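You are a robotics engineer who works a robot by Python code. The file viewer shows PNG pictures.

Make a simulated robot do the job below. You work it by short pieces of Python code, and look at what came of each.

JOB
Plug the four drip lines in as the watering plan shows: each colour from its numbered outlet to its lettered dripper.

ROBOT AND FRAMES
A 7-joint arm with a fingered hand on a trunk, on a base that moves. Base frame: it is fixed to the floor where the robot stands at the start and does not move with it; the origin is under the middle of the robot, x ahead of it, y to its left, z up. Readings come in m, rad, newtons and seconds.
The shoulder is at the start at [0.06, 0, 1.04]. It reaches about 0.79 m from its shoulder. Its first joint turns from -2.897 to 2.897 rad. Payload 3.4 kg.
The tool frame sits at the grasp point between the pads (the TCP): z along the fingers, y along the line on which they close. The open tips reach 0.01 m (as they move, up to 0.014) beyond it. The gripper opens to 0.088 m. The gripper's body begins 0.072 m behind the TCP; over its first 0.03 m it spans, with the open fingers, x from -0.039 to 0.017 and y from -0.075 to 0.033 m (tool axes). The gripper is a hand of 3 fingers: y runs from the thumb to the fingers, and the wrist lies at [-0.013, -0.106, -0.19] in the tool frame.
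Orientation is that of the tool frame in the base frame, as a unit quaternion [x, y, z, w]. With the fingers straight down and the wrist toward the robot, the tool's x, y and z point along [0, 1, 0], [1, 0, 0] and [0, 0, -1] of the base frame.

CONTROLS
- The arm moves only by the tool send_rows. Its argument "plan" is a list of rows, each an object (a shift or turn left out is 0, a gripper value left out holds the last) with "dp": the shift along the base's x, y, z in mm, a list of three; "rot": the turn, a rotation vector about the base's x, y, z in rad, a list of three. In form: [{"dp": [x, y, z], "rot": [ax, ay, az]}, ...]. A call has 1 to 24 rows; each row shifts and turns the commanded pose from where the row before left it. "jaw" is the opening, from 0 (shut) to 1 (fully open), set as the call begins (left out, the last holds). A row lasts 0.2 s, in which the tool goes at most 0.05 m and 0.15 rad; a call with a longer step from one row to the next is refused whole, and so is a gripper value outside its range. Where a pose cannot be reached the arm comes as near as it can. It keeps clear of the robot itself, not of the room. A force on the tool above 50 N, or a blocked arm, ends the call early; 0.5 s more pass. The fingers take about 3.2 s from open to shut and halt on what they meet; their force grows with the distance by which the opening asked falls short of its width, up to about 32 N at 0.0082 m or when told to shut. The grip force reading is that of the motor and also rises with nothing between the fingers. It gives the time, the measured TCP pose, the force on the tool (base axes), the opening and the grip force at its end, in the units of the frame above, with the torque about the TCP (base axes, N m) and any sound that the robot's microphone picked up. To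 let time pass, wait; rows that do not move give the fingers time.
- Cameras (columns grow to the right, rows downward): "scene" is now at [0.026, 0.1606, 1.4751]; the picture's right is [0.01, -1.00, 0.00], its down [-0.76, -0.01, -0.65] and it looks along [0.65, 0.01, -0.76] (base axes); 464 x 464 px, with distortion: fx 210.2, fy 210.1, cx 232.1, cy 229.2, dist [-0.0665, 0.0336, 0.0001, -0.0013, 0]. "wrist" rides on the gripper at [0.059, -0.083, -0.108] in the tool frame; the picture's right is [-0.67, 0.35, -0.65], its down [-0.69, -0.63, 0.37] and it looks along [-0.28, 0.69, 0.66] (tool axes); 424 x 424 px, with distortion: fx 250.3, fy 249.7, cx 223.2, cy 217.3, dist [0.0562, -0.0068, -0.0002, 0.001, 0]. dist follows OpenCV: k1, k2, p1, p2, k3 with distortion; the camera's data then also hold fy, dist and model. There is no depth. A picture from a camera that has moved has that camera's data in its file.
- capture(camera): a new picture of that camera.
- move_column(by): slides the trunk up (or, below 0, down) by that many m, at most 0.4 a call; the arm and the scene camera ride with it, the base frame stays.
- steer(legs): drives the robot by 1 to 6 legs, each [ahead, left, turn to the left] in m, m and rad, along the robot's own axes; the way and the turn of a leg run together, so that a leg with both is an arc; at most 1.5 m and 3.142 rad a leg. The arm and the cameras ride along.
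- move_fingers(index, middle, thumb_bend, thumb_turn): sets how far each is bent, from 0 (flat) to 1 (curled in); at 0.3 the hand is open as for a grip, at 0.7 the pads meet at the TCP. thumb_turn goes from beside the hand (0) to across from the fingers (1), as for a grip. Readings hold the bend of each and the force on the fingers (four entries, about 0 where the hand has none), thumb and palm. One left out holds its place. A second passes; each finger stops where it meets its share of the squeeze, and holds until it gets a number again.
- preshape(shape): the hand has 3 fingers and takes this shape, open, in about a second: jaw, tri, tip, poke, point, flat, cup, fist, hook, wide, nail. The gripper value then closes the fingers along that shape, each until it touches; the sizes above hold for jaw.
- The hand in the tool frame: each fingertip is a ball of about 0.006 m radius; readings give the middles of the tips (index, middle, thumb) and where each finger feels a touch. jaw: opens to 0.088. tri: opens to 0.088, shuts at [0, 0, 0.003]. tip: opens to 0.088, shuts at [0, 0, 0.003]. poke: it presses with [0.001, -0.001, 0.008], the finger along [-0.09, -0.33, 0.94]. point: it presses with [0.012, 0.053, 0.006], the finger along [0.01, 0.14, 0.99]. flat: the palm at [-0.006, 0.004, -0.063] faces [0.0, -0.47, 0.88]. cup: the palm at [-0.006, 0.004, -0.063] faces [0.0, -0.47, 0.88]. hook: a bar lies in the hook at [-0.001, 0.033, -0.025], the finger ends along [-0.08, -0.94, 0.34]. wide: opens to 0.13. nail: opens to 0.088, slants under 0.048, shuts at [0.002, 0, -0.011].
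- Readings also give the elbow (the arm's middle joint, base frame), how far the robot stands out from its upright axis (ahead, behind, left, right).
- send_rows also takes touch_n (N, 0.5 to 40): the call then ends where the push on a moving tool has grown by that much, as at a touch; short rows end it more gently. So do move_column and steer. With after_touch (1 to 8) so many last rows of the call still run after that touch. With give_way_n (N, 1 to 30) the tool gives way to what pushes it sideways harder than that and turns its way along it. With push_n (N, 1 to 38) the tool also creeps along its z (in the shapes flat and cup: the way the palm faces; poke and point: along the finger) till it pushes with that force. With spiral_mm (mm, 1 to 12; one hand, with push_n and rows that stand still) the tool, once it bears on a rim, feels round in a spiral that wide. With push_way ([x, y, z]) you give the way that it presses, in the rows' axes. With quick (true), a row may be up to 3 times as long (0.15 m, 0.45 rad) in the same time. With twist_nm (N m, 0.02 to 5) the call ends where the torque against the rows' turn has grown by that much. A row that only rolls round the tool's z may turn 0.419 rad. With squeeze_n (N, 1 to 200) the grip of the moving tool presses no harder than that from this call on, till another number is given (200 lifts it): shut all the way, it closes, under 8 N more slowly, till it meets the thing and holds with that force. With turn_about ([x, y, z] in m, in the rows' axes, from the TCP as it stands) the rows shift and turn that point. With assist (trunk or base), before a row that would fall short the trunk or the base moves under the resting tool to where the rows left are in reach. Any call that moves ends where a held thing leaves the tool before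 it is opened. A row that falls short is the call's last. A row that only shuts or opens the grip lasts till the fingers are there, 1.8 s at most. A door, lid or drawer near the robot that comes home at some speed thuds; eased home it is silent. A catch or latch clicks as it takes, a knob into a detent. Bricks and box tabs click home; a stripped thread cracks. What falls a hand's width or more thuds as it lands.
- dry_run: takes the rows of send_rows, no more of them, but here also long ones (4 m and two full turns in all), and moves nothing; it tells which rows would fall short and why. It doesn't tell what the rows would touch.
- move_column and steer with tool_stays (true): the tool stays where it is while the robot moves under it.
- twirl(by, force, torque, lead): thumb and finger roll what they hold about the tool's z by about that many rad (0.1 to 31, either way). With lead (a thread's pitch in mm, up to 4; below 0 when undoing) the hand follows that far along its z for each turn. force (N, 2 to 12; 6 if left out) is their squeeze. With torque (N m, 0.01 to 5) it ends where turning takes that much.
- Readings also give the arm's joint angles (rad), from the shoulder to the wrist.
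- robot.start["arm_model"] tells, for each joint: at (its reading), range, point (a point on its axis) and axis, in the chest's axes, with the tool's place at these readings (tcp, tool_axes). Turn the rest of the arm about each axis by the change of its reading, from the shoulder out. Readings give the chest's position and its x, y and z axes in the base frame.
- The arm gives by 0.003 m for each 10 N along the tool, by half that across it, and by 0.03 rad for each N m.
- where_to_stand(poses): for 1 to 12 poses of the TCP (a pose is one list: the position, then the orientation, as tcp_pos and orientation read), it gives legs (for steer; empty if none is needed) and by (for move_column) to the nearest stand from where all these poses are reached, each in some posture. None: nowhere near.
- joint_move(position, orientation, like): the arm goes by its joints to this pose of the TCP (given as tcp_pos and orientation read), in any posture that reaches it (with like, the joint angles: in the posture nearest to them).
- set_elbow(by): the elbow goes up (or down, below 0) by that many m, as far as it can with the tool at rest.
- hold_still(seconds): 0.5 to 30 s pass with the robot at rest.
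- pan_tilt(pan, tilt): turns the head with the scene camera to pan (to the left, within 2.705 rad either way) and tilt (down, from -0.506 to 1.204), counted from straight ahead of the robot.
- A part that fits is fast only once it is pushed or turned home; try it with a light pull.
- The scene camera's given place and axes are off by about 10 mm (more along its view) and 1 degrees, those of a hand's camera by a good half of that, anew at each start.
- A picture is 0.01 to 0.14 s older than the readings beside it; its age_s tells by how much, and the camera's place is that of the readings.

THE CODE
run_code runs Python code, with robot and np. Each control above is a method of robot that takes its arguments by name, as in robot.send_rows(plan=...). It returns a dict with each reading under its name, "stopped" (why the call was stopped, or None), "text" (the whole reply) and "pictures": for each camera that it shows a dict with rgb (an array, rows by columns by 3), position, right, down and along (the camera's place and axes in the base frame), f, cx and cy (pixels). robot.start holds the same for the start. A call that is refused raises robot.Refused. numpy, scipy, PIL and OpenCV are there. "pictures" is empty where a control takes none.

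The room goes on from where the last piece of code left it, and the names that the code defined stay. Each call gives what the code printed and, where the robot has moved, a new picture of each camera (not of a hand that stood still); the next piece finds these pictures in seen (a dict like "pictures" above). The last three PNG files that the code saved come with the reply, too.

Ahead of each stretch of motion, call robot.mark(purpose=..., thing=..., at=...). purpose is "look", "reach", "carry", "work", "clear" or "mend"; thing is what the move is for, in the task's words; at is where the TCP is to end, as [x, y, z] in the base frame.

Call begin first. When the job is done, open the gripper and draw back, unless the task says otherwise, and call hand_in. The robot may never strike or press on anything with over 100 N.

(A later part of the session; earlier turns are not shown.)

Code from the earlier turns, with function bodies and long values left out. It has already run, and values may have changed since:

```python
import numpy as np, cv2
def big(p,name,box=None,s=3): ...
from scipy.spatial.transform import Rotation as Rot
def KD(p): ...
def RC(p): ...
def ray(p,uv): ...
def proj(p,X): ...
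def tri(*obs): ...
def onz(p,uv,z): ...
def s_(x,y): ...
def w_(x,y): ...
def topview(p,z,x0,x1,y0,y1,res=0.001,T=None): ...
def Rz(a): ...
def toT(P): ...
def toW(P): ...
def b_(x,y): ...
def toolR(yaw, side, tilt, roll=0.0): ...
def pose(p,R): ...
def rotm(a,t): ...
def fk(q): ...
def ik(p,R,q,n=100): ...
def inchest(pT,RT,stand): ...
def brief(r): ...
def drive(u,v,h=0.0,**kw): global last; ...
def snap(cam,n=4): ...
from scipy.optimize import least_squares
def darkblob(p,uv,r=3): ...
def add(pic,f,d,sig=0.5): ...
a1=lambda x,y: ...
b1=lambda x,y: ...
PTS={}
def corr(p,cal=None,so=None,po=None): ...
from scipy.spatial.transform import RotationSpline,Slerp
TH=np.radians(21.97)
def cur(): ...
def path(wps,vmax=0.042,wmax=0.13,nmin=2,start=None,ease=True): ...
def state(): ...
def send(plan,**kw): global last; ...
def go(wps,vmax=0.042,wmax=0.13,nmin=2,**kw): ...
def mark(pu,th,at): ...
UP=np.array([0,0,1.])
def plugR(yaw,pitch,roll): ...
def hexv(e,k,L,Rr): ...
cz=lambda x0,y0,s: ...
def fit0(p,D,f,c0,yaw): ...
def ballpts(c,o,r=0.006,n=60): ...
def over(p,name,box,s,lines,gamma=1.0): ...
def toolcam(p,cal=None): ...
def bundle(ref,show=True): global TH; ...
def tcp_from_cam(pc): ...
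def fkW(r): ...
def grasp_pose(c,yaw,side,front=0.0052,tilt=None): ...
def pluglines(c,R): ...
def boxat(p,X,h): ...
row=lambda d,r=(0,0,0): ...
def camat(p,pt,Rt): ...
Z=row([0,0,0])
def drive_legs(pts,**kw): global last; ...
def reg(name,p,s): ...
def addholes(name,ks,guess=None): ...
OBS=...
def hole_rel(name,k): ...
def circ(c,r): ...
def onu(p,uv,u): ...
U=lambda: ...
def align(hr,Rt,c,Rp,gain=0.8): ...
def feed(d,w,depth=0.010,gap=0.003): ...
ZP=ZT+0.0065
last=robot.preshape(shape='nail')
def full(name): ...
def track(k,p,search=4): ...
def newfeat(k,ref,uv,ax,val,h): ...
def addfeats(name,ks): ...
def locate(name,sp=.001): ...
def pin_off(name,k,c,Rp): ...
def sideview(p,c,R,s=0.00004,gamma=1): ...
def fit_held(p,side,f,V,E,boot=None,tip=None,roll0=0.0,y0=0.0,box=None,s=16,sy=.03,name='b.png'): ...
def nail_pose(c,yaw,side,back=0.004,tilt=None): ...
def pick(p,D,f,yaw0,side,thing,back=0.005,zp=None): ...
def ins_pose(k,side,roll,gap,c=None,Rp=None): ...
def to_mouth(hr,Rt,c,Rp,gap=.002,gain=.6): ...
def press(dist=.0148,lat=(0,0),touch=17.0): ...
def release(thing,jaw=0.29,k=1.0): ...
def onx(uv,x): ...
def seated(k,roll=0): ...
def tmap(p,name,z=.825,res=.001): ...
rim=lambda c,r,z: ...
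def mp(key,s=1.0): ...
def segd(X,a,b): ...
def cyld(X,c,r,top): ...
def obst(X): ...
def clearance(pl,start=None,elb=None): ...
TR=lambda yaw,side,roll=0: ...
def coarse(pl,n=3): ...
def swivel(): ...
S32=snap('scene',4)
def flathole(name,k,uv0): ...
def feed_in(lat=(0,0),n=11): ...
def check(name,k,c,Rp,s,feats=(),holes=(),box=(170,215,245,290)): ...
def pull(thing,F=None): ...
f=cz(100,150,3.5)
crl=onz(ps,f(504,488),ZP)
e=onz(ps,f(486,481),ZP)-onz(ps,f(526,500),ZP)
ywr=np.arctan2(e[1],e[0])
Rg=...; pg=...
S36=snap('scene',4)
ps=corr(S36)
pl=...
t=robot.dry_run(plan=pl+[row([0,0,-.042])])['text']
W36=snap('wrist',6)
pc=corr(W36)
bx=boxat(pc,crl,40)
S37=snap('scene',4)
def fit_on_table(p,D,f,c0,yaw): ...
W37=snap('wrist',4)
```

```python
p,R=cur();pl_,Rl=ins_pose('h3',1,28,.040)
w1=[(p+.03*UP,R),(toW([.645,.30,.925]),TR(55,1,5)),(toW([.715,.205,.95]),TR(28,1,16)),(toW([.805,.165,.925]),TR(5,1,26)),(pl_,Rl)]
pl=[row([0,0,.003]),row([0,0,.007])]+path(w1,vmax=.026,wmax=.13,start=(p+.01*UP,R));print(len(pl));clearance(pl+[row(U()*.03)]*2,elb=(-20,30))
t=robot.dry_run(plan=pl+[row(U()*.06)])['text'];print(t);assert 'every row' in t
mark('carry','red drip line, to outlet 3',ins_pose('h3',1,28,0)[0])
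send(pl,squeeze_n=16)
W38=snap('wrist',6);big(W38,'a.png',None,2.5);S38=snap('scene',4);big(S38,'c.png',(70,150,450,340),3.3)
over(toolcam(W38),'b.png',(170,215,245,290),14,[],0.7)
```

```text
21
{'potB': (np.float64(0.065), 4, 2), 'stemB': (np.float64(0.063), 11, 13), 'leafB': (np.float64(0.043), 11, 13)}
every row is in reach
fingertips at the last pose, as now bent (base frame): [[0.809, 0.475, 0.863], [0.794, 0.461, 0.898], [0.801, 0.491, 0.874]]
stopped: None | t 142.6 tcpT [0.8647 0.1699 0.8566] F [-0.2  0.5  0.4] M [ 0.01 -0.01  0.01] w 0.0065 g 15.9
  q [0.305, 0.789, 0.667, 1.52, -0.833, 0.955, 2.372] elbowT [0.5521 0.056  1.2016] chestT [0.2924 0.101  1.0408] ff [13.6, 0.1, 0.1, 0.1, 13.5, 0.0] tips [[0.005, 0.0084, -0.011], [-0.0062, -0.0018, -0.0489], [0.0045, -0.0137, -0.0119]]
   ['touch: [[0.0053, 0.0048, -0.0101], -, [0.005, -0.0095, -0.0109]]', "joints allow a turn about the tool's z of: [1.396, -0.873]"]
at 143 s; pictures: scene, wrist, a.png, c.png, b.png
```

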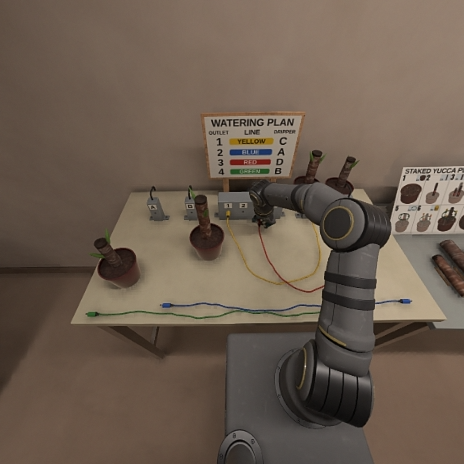

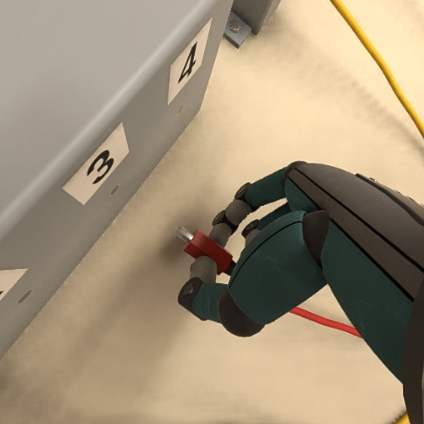

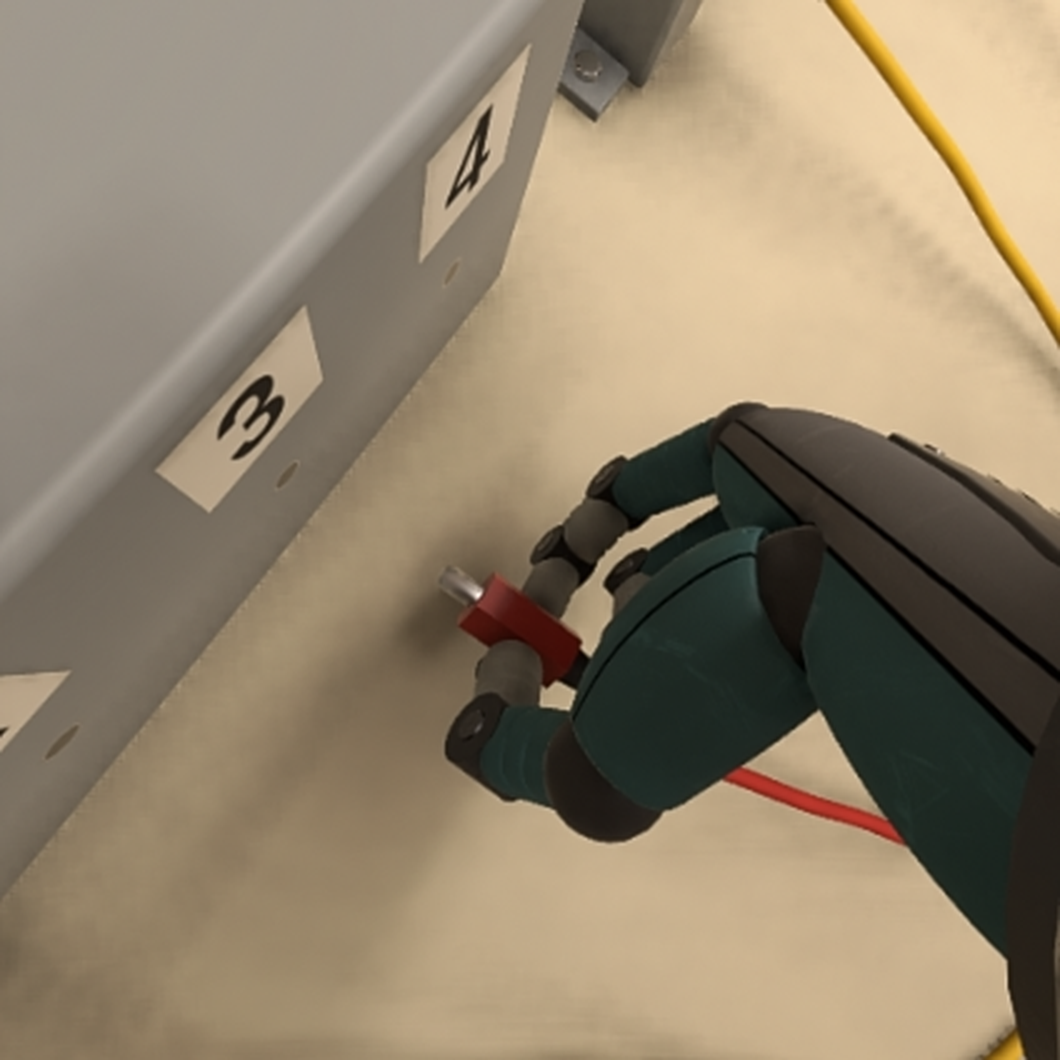

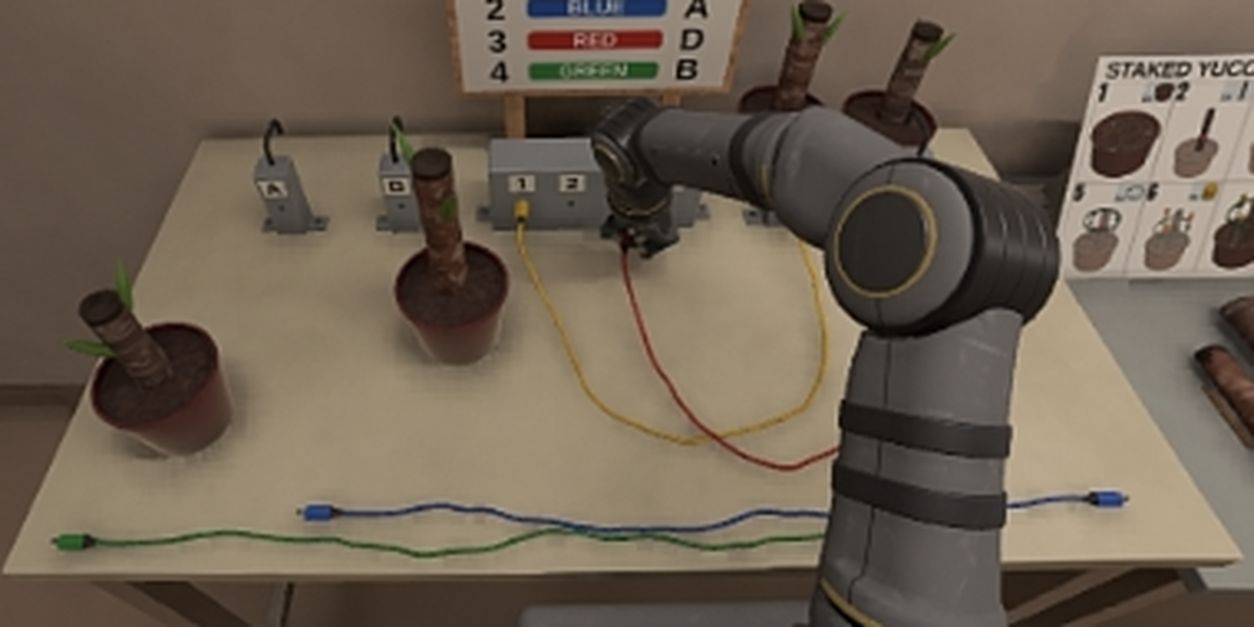

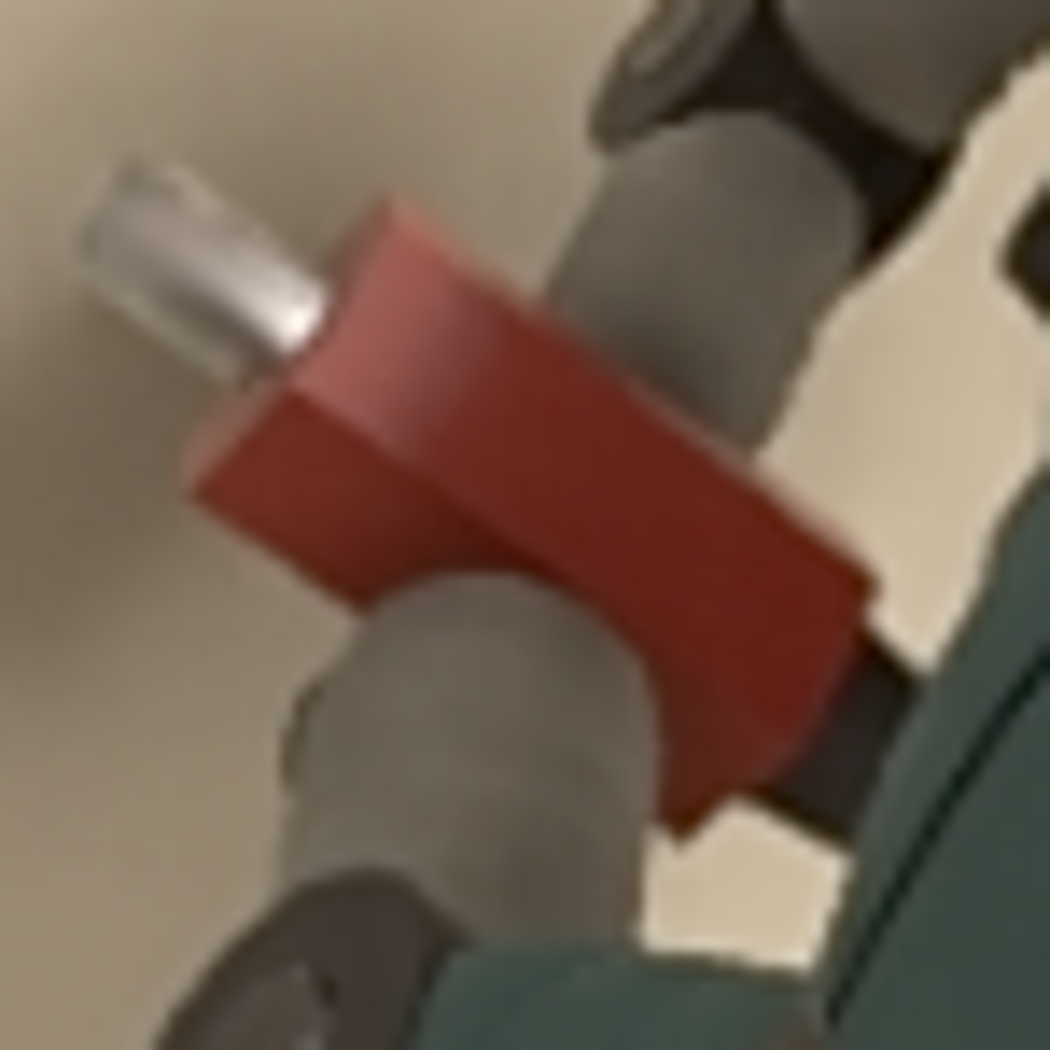

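```python
def addlabel(name,k,cs):
    for (a,b),uv in cs.items():
        kk='%s_%d_%d'%(k.replace('h','L'),a,b);PTS[kk]=PTS[k]+toW([-.0003,a*.01505,.0472 if b else .0216]);LAB.append((name,kk,uv,.5))
def locate2(name):
    n=len(OBS);OBS.extend([o for o in LAB if o[0]==name]);locate(name,.0015);del OBS[n:]
LAB=[]
reg('W38',W38,4);f=cz(0,0,2.5);flathole('W38','h3',f(287,475));flathole('W38','h2',f(61,742));flathole('W38','h4',f(451,274))
bundle(4,['h2','h3','h4','bR','gR'])
cP,RP_=fit_held(W38,1,cz(170,215,14),{(1,0):(185,495),(1,1):(288,382),(1,2):(388,205),(-1,0):(680,845),(-1,1):(790,752),(-1,2):(884,590)},[(0,(362,615)),(3,(752,458))],y0=-.0025,roll0=-.25,box=(170,215,245,290),s=14)
hr,Rt=pin_off('W38','h3',cP,RP_)
addlabel('W38','h3',{(-1,1):f(305,305),(-1,0):f(323,378),(1,0):f(210,513),(1,1):f(155,471)});locate2('W38');hr,Rt=pin_off('W38','h3',cP,RP_)
```

```text
W38 h3 [114.1 189.8] [-0.2  0.3] [3.5 0.4]
W38 h2 [ 24.2 296.5] [0.3 0.2] [ 4.3 -0.3]
W38 h4 [180.1 108.8] [ 0.2 -0.3] [2.6 1.4]
S7 rms 0.32 [-0.4 -0.1  0.3 -0.1 -0.   0.2] [('sBR', array([-0.8, -1.3]))]
W36 rms 0.08 [ 0.1 -0.2  0.4 -0.7 -2.  -1.1] []
S37 rms 0.07 [-0.2 -0.1 -0.  -0.2  0.2  0.1] []
W38 rms 0.03 [ 0.1  0.3  0.2  0.1 -0.3  0.8] []
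tips [[0.2, -0.2], [0.7, -1.0], [-0.0, 0.5], [0.1, 1.9], [-1.1, -1.3], [-1.8, -0.4]]
cal {'scene': array([-1.7,  2.7,  3.3, -6. , -2.4, 22.9]), 'wrist': array([ 6.4,  0.8, -2.6, -6.1, 12.7, 10.9])} [0.3 0.4 0.8 1.8 1.4 1.8] TH 20.64 {0: array([-1.8,  0.3, -0.9]), 1: array([-1.2,  0.1, -1.2]), 2: array([-0.8,  0.1, -0.9]), 3: array([-0.7, -0.8,  0.4]), 4: array([0., 0., 0.])}
h2 [0.926  0.2257 0.8697] [0.7 0.7 0.7]
h3 [0.9261 0.1658 0.8696] [0.7 0.6 0.7]
h4 [0.9261 0.1061 0.8698] [0.7 0.7 0.6]
bR [ 0.5595 -0.2765  0.8278] [2.3 1.5 0.8]
gR [ 0.5325 -0.0487  0.8278] [1.8 1.4 0.8]
held: c [  7.4  -2.4 -11.4] yaw,pitch,roll [  0.3  -4.8 -16.6] res [-0.9 -0.8 -0.2 -0.7  0.8  1.8 -0.4  0.6  0.8 -0.2  0.3 -0.4  1.2 -0.4  0.4  0.2]
hole - pin (mm) [35.9  0.9 -1.3] axis [ 0.9965 -0.0387  0.0737]
po [ 0.   0.3  0.3 -0.3 -0.6  0.6] res 0.54
hole - pin (mm) [35.9  0.9 -1.4] axis [ 0.9965 -0.0389  0.0738]
at 143 s; pictures: b.png
```

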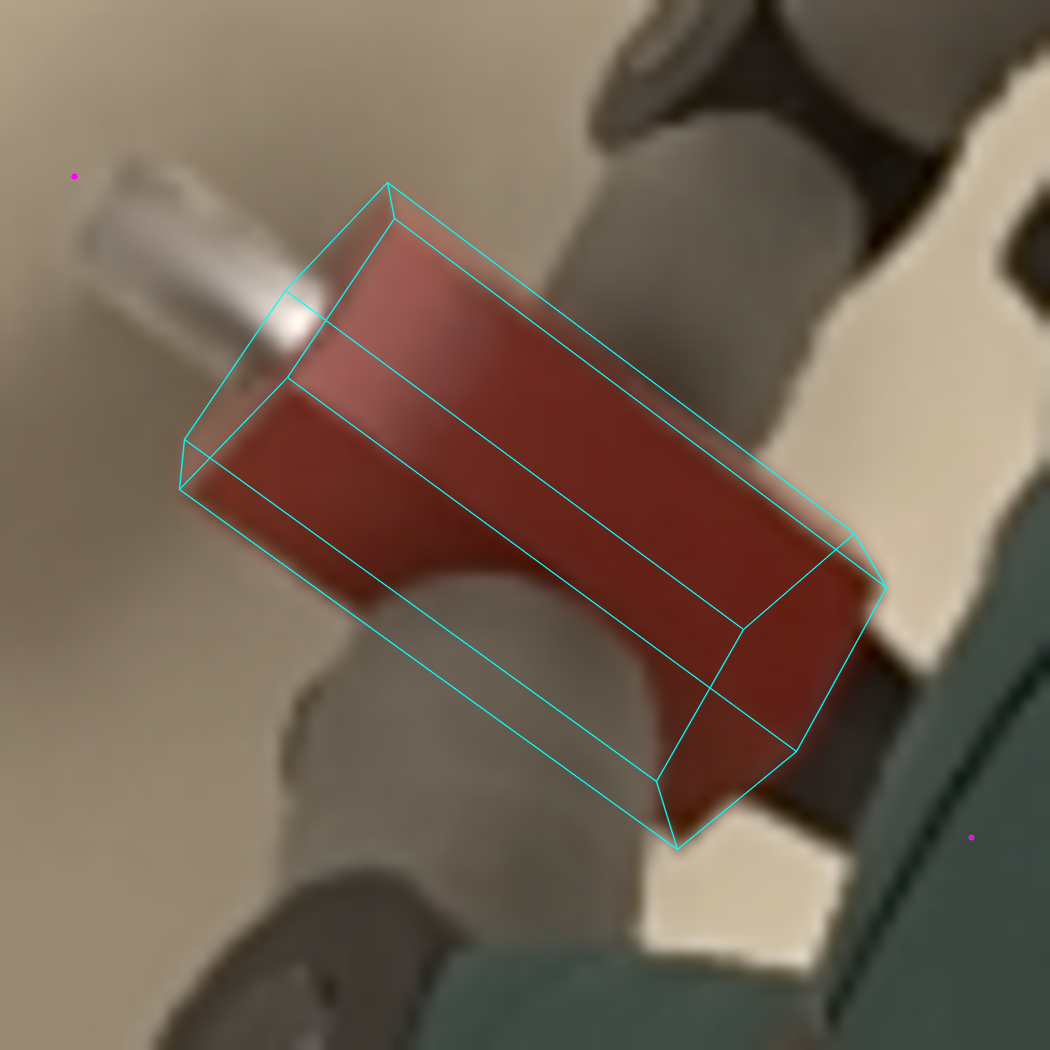

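```python
def straight_in(hr,Rt,c,Rp,gain=.85):
    d,w=align(hr,Rt,c,Rp,gain);du=d@U();lat=d-du*U();gap=.002;n=max(4,int(np.ceil((du-gap)/.0047))+1)
    a=np.r_[np.ones(n-1),.4];a/=a.sum();b=np.r_[np.ones(n-2),0,0];b/=b.sum()
    return send([row(U()*(du-gap)*x+lat*y,w*y) for x,y in zip(a,b)]+[row(U()*.0008)]*11,touch_n=4.5)
mark('work','red drip line, into outlet 3',ins_pose('h3',1,28,-.009,cP)[0])
straight_in(hr,Rt,cP,RP_)
check('W39','h3',cP,RP_,4);
```

```text
stopped: stopped in row 20: the force on the tool changed by as much as was asked; the commanded pose now lies on the row's line, as far along as the tool got | t 147.4 tcpT [0.9051 0.1714 0.8567] F [-1.6 -1.   0.6] M [ 0.01 -0.06 -0.02] w 0.0069 g 16.0
  q [0.223, 0.97, 0.654, 1.178, -0.801, 1.121, 2.192] elbowT [0.5823 0.0707 1.1636] chestT [0.292  0.1013 1.0408] ff [14.1, 0.0, 0.0, 0.0, 13.8, 0.1] tips [[0.005, 0.0084, -0.011], [-0.0062, -0.0018, -0.0489], [0.0045, -0.0137, -0.0119]]
   ['touch: [[0.0051, 0.0057, -0.0107], -, [0.0049, -0.0094, -0.0115]]', "joints allow a turn about the tool's z of: [0.524, -1.047]", "stopped in row 20: the force on the tool changed by as much as was asked; the commanded pose now lies on the row's line, as far along as the tool got"]
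hole - pin (mm) [-3.2 -0.8  0.9] axis [ 0.9999 -0.005   0.0128]
by reading [-6.3 -1.7  0.5]
at 147 s; pictures: scene, wrist, a.png
```

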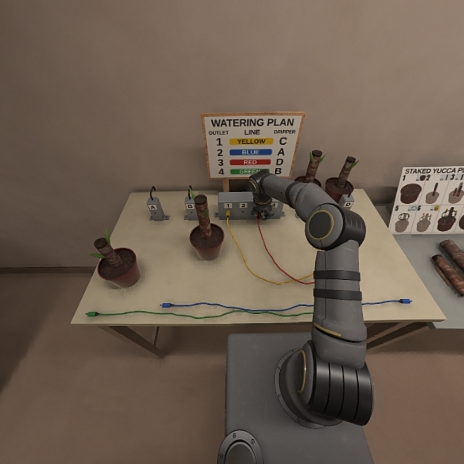

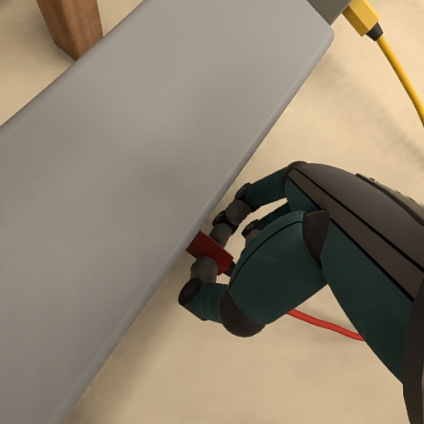

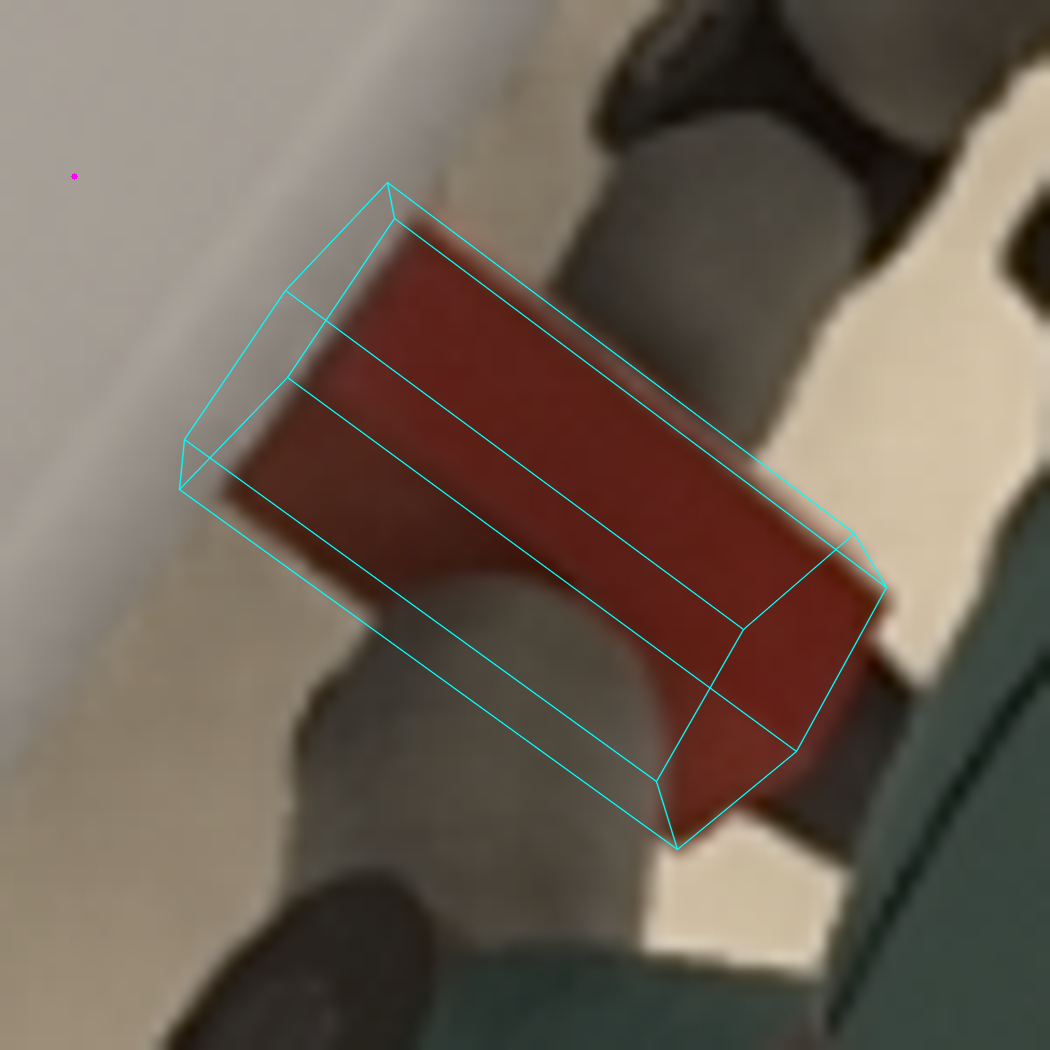

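```python
if press(.0140,(-.0005,-.0002),17.0): pull('red drip line, light pull at outlet 3')
check('W40','h3',cP,RP_,4);
```

```text
stopped: None | t 150.8 tcpT [0.9147 0.1691 0.8581] F [-15.   -0.7   1.8] M [ 0.01 -0.18 -0.08] w 0.0058 g 24.3
  q [0.195, 1.016, 0.644, 1.086, -0.798, 1.154, 2.159] elbowT [0.589  0.0728 1.1548] chestT [0.2917 0.1004 1.0399] ff [20.7, 0.1, 0.0, 0.0, 22.0, 0.0] tips [[0.0033, 0.0066, -0.0099], [-0.0062, -0.0018, -0.0489], [0.0025, -0.0117, -0.012]]
   ['touch: [[0.0031, 0.0048, -0.0105], -, [0.0021, -0.0092, -0.011]]', "joints allow a turn about the tool's z of: [0.349, -1.222]", 'heard: snap']
stopped: None | t 152.2 tcpT [0.9103 0.1714 0.8583] F [6.1 1.8 1.9] M [-0.02  0.02  0.05] w 0.0056 g 23.7
  q [0.211, 0.984, 0.644, 1.143, -0.794, 1.129, 2.175] elbowT [0.5839 0.0714 1.1596] chestT [0.2923 0.1011 1.04  ] ff [19.7, 0.0, 0.0, 0.0, 22.5, 0.0] tips [[0.0025, 0.0064, -0.0111], [-0.0062, -0.0018, -0.0489], [0.0058, -0.0115, -0.0121]]
   ['mean force: [4.86, 3.09, 2.09]', 'touch: [[0.0028, 0.0057, -0.0107], -, [0.0047, -0.0084, -0.0109]]', "joints allow a turn about the tool's z of: [0.524, -1.047]"]
pull [5.6372 1.1787 2.09  ]
hole - pin (mm) [-10.1  -0.7  -0.4] axis [ 0.9999 -0.0011  0.0154]
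by reading [-11.5  -1.7  -1.1]
at 152 s; pictures: scene, wrist, a.png
```

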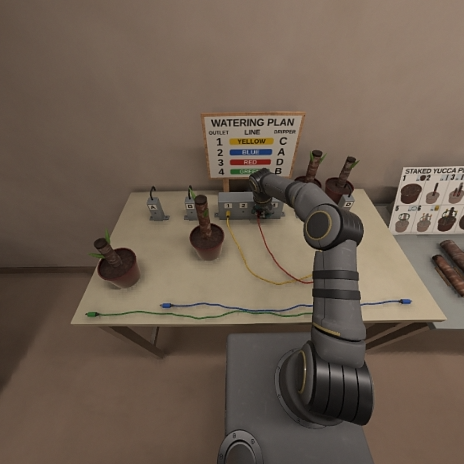

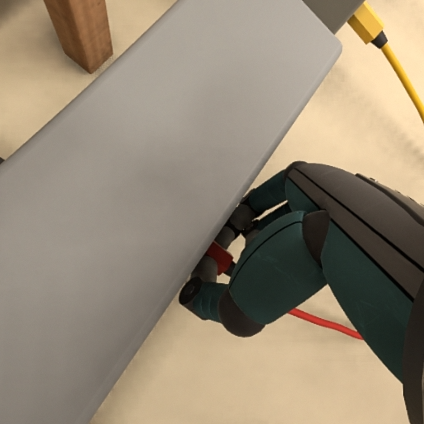

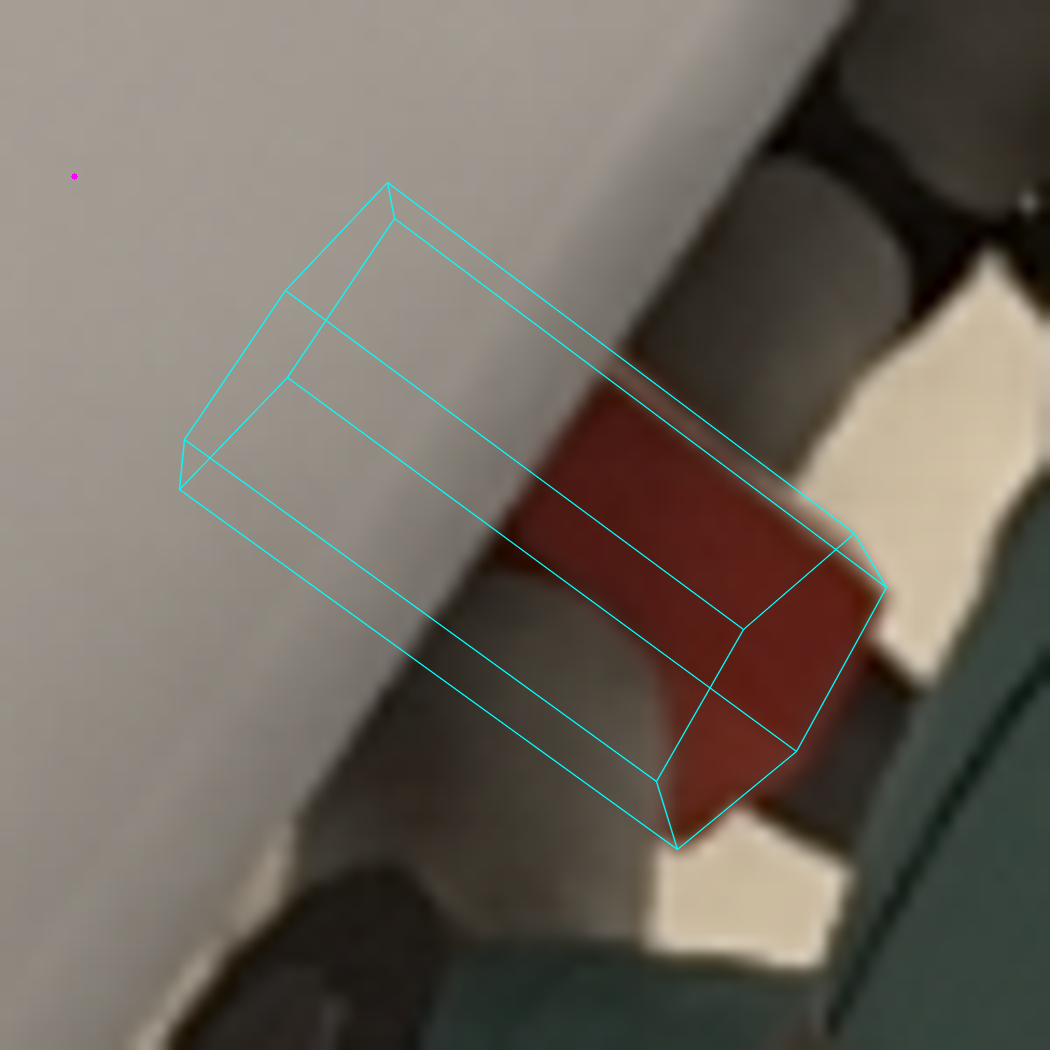

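```python
release('red drip line at outlet 3')
ps=corr(S38);f=cz(70,150,3.3);cb=onz(ps,f(1107,499),ZP);e=onz(ps,f(1128,499),ZP)-onz(ps,f(1084,498),ZP);ywb=np.arctan2(e[1],e[0]);print(toT(cb),np.degrees(ywb-TH))
pg,Rg=nail_pose(cb,ywb,-1,.005);p,R=cur();sl=Slerp([0,1],Rot.from_matrix([R,Rg]))
pl=path([(toW([.82,.09,.935]),sl(.22).as_matrix()),(pg+toW([.03,.035,.075]),sl(.93).as_matrix()),(pg+.028*UP,Rg)],vmax=.042,wmax=.14);print(len(pl))
t=robot.dry_run(plan=pl+[row([0,0,-.03])])['text'];print(t);assert 'every row' in t
mark('reach','blue drip line, right plug',pg);send(pl)
W41=snap('wrist',6);pc=corr(W41);bx=boxat(pc,cb,40);print(bx);over(pc,'a.png',bx,12,[],.8)
S41=snap('scene',6);tmap(corr(S41),'b.png')
```

```text
stopped: None | t 155.8 tcpT [0.8956 0.1547 0.8867] F [-1.2  0.8 -0.1] M [ 0.02 -0.01  0.02] w 0.026 g 0.0
  q [0.281, 0.871, 0.661, 1.248, -0.752, 1.133, 2.15] elbowT [0.5674 0.0591 1.19  ] chestT [0.2913 0.1002 1.0404] ff [0.1, 0.1, 0.0, 0.1, 0.0, 0.0] tips [[0.0023, 0.0193, -0.0107], [-0.0066, -0.003, -0.0402], [0.0019, -0.0206, -0.0107]]
   ["joints allow a turn about the tool's z of: [0.698, -3.491]"]
[ 0.5611 -0.2757  0.8278] -92.32027681346864
16
every row is in reach
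fingertips at the last pose, as now bent (base frame): [[0.639, -0.051, 0.826], [0.619, -0.059, 0.857], [0.602, -0.063, 0.827]]
stopped: None | t 160.0 tcpT [ 0.5611 -0.2755  0.8489] F [0.1 0.5 0.2] M [-0.   -0.01 -0.01] w 0.026 g 0.0
  q [2.159, 0.721, 1.018, 2.068, -0.08, 0.248, -1.365] elbowT [ 0.2743 -0.0691  1.221 ] chestT [0.2907 0.1007 1.0385] ff [0.1, 0.0, 0.0, 0.1, 0.0, 0.1] tips [[0.0023, 0.0193, -0.0107], [-0.0066, -0.003, -0.0402], [0.0019, -0.0206, -0.0107]]
   ["joints allow a turn about the tool's z of: [6.283, -2.793]"]
(141, 222, 221, 302)
at 160 s; pictures: scene, wrist, a.png, b.png
```

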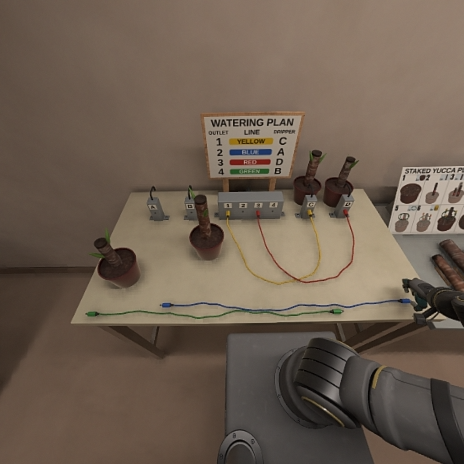

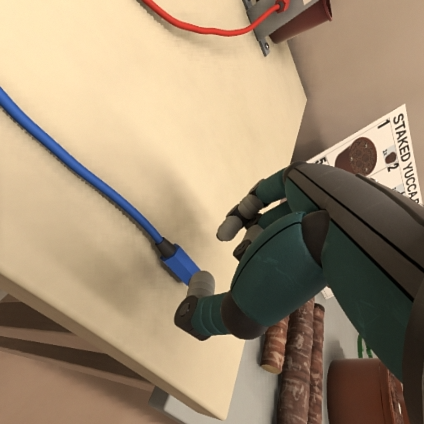

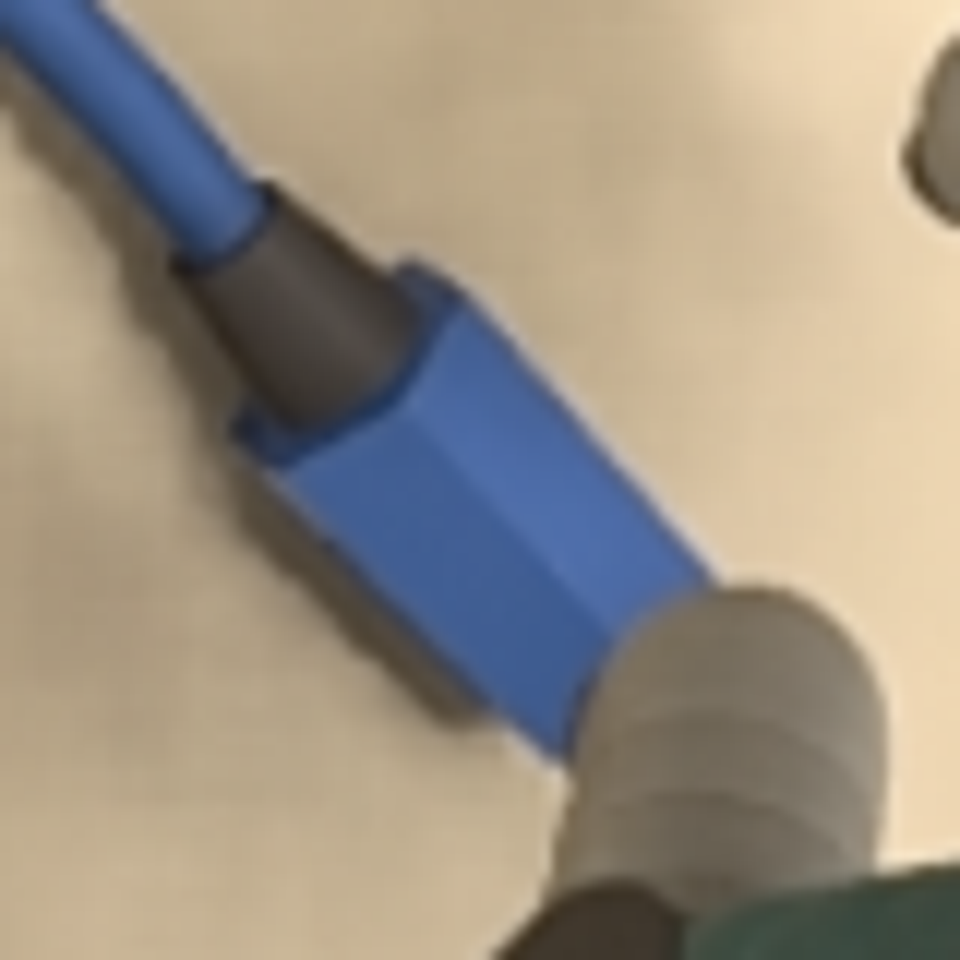

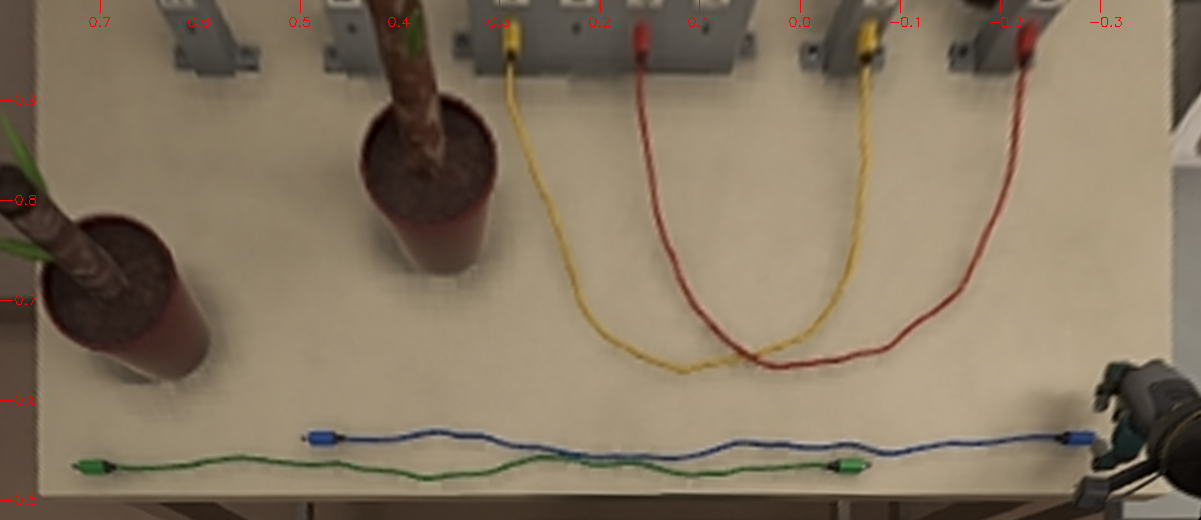

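```python
pick(W41,{(-1,3):(275,472),(-1,2):(402,407),(-1,1):(467,295),(-1,0):(412,258),(-1,4):(227,435),'boot':(221,222),('e',3):(552,762),('e',1):(718,587),('e',2):(612,645)},cz(141,222,12),ywb,-1,'blue drip line, right plug',back=.005)
W42=snap('wrist',4);over(toolcam(W42),'a.png',(160,200,290,345),8,[],0.7)
p,R=cur();pl_,Rl=ins_pose('h2',-1,-3,.046)
w1=[(p+.025*UP,R),(toW([.675,-.225,.905]),TR(-58,-1)),(toW([.775,-.10,.965]),TR(-22,-1)),(toW([.81,.06,.975]),TR(0,-1,-3)),(toW([.83,.195,.94]),Rl),(pl_,Rl)]
pl=[row([0,0,.003]),row([0,0,.007])]+path(w1,vmax=.04,wmax=.14,start=(p+.01*UP,R));print(len(pl));clearance(pl+[row(U()*.03)]*2,elb=(-50,0))
t=robot.dry_run(plan=coarse(pl,2)+[row(U()*.065)])['text'];print(t)
```

```text
plugT [ 0.5607 -0.277   0.8274] yaw -90.9 scale 0.985 rms 0.26
d [ 0.0006  0.0005 -0.0295] w [0.006  0.0002 0.0285]
stopped: stopped in row 12: the force on the tool changed by as much as was asked; the commanded pose now lies on the row's line, as far along as the tool got | t 163.1 tcpT [ 0.5633 -0.2759  0.8167] F [-0.2  0.9  2.1] M [ 0.01 -0.03  0.  ] w 0.0257 g 0.1
  q [2.11, 0.815, 0.953, 2.046, -0.124, 0.209, -1.403] elbowT [ 0.2703 -0.0879  1.2036] chestT [0.2907 0.1008 1.0385] ff [1.6, 0.1, 0.1, 0.0, 0.1, 0.1] tips [[0.001, 0.0188, -0.01], [-0.0066, -0.003, -0.0402], [0.0015, -0.0193, -0.0106]]
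   ['touch: [[0.0038, 0.0157, -0.0041], -, -]', "joints allow a turn about the tool's z of: [6.283, -2.793]", "stopped in row 12: the force on the tool changed by as much as was asked; the commanded pose now lies on the row's line, as far along as the tool got"]
stopped: None | t 163.6 tcpT [ 0.5628 -0.2759  0.8169] F [1.1 0.6 1.6] M [ 0.02 -0.04 -0.01] w 0.0258 g 0.0
  q [2.114, 0.815, 0.955, 2.047, -0.124, 0.209, -1.403] elbowT [ 0.2703 -0.0879  1.2036] chestT [0.2908 0.1008 1.0386] ff [2.5, 0.0, 0.1, 0.1, 0.0, 0.0] tips [[0.001, 0.0188, -0.01], [-0.0066, -0.003, -0.0402], [0.0015, -0.0193, -0.0106]]
   ['mean force: [0.46, 0.39, 1.7]', 'touch: [[0.0039, 0.0161, -0.0041], -, -]', "joints allow a turn about the tool's z of: [6.283, -2.793]"]
stopped: None | t 165.8 tcpT [ 0.5613 -0.2752  0.8158] F [-0.5  0.3  3.6] M [0.02 0.02 0.04] w 0.0103 g 11.8
  q [2.112, 0.819, 0.951, 2.046, -0.126, 0.208, -1.405] elbowT [ 0.2715 -0.0895  1.2031] chestT [0.2906 0.1008 1.0385] ff [6.5, 0.0, 0.1, 0.0, 7.8, 0.0] tips [[0.0028, 0.0091, -0.0106], [-0.0062, -0.0019, -0.0488], [0.0018, -0.0132, -0.0122]]
   ['mean force: [-0.14, -0.12, 2.37]', 'touch: [[0.0028, 0.0062, -0.0124], -, [0.0027, -0.009, -0.0105]]', "joints allow a turn about the tool's z of: [6.283, -2.793]"]
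23
{'potB': (np.float64(0.045), 21, 2)}
every row is in reach
fingertips at the last pose, as now bent (base frame): [[0.776, 0.544, 0.868], [0.78, 0.536, 0.907], [0.785, 0.524, 0.87]]
at 166 s; pictures: scene, wrist, a.png
```

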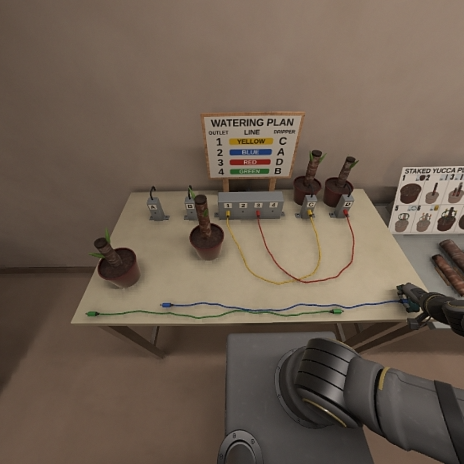

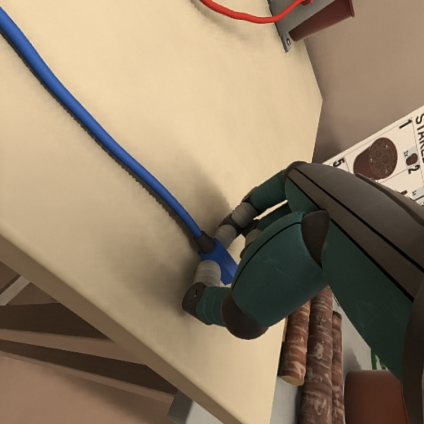

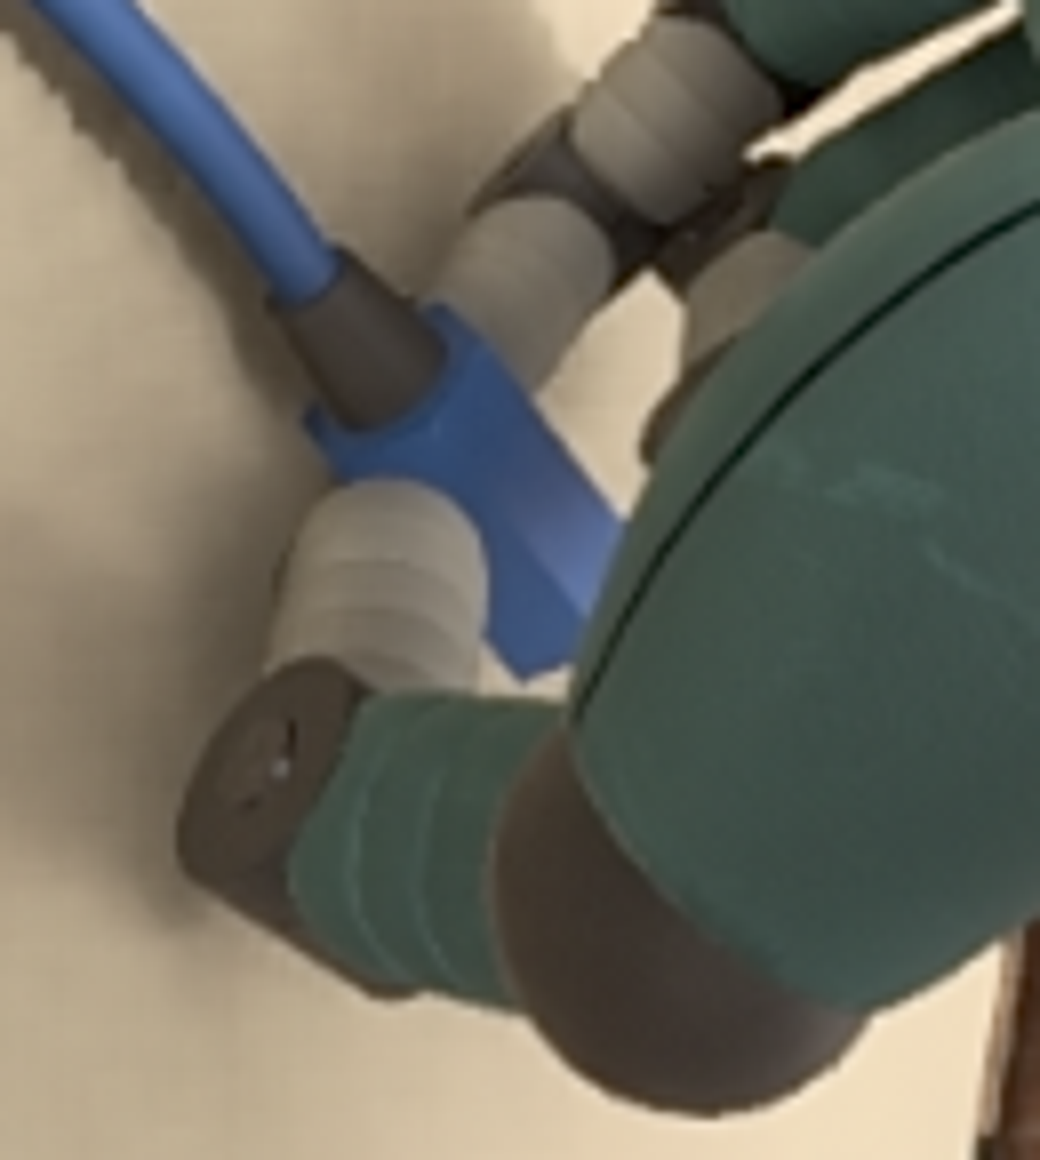

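```python
mark('carry','blue drip line, to outlet 2',ins_pose('h2',-1,-3,0)[0])
send(pl,squeeze_n=16)
W43=snap('wrist',6);big(W43,'a.png',None,2.5);S43=snap('scene',4);big(S43,'c.png',(70,150,450,340),3.3)
over(toolcam(W43),'b.png',(180,224,250,294),15,[],0.65)
```

```text
stopped: None | t 171.7 tcpT [0.8595 0.2277 0.8575] F [0.8 1.1 0. ] M [ 0.02 -0.06  0.01] w 0.0069 g 6.8
  q [0.597, 1.07, 1.044, 1.445, -0.394, 0.735, -1.41] elbowT [ 0.5617 -0.0093  1.1489] chestT [0.2919 0.1013 1.0389] ff [6.7, 0.0, 0.1, 0.0, 6.7, 0.0] tips [[0.0035, 0.0078, -0.0101], [-0.0062, -0.0019, -0.0488], [0.0031, -0.0131, -0.0108]]
   ['touch: [[0.0025, 0.0052, -0.0108], -, [0.0048, -0.0081, -0.0104]]', "joints allow a turn about the tool's z of: [4.014, -1.222]"]
at 172 s; pictures: scene, wrist, a.png, c.png, b.png
```

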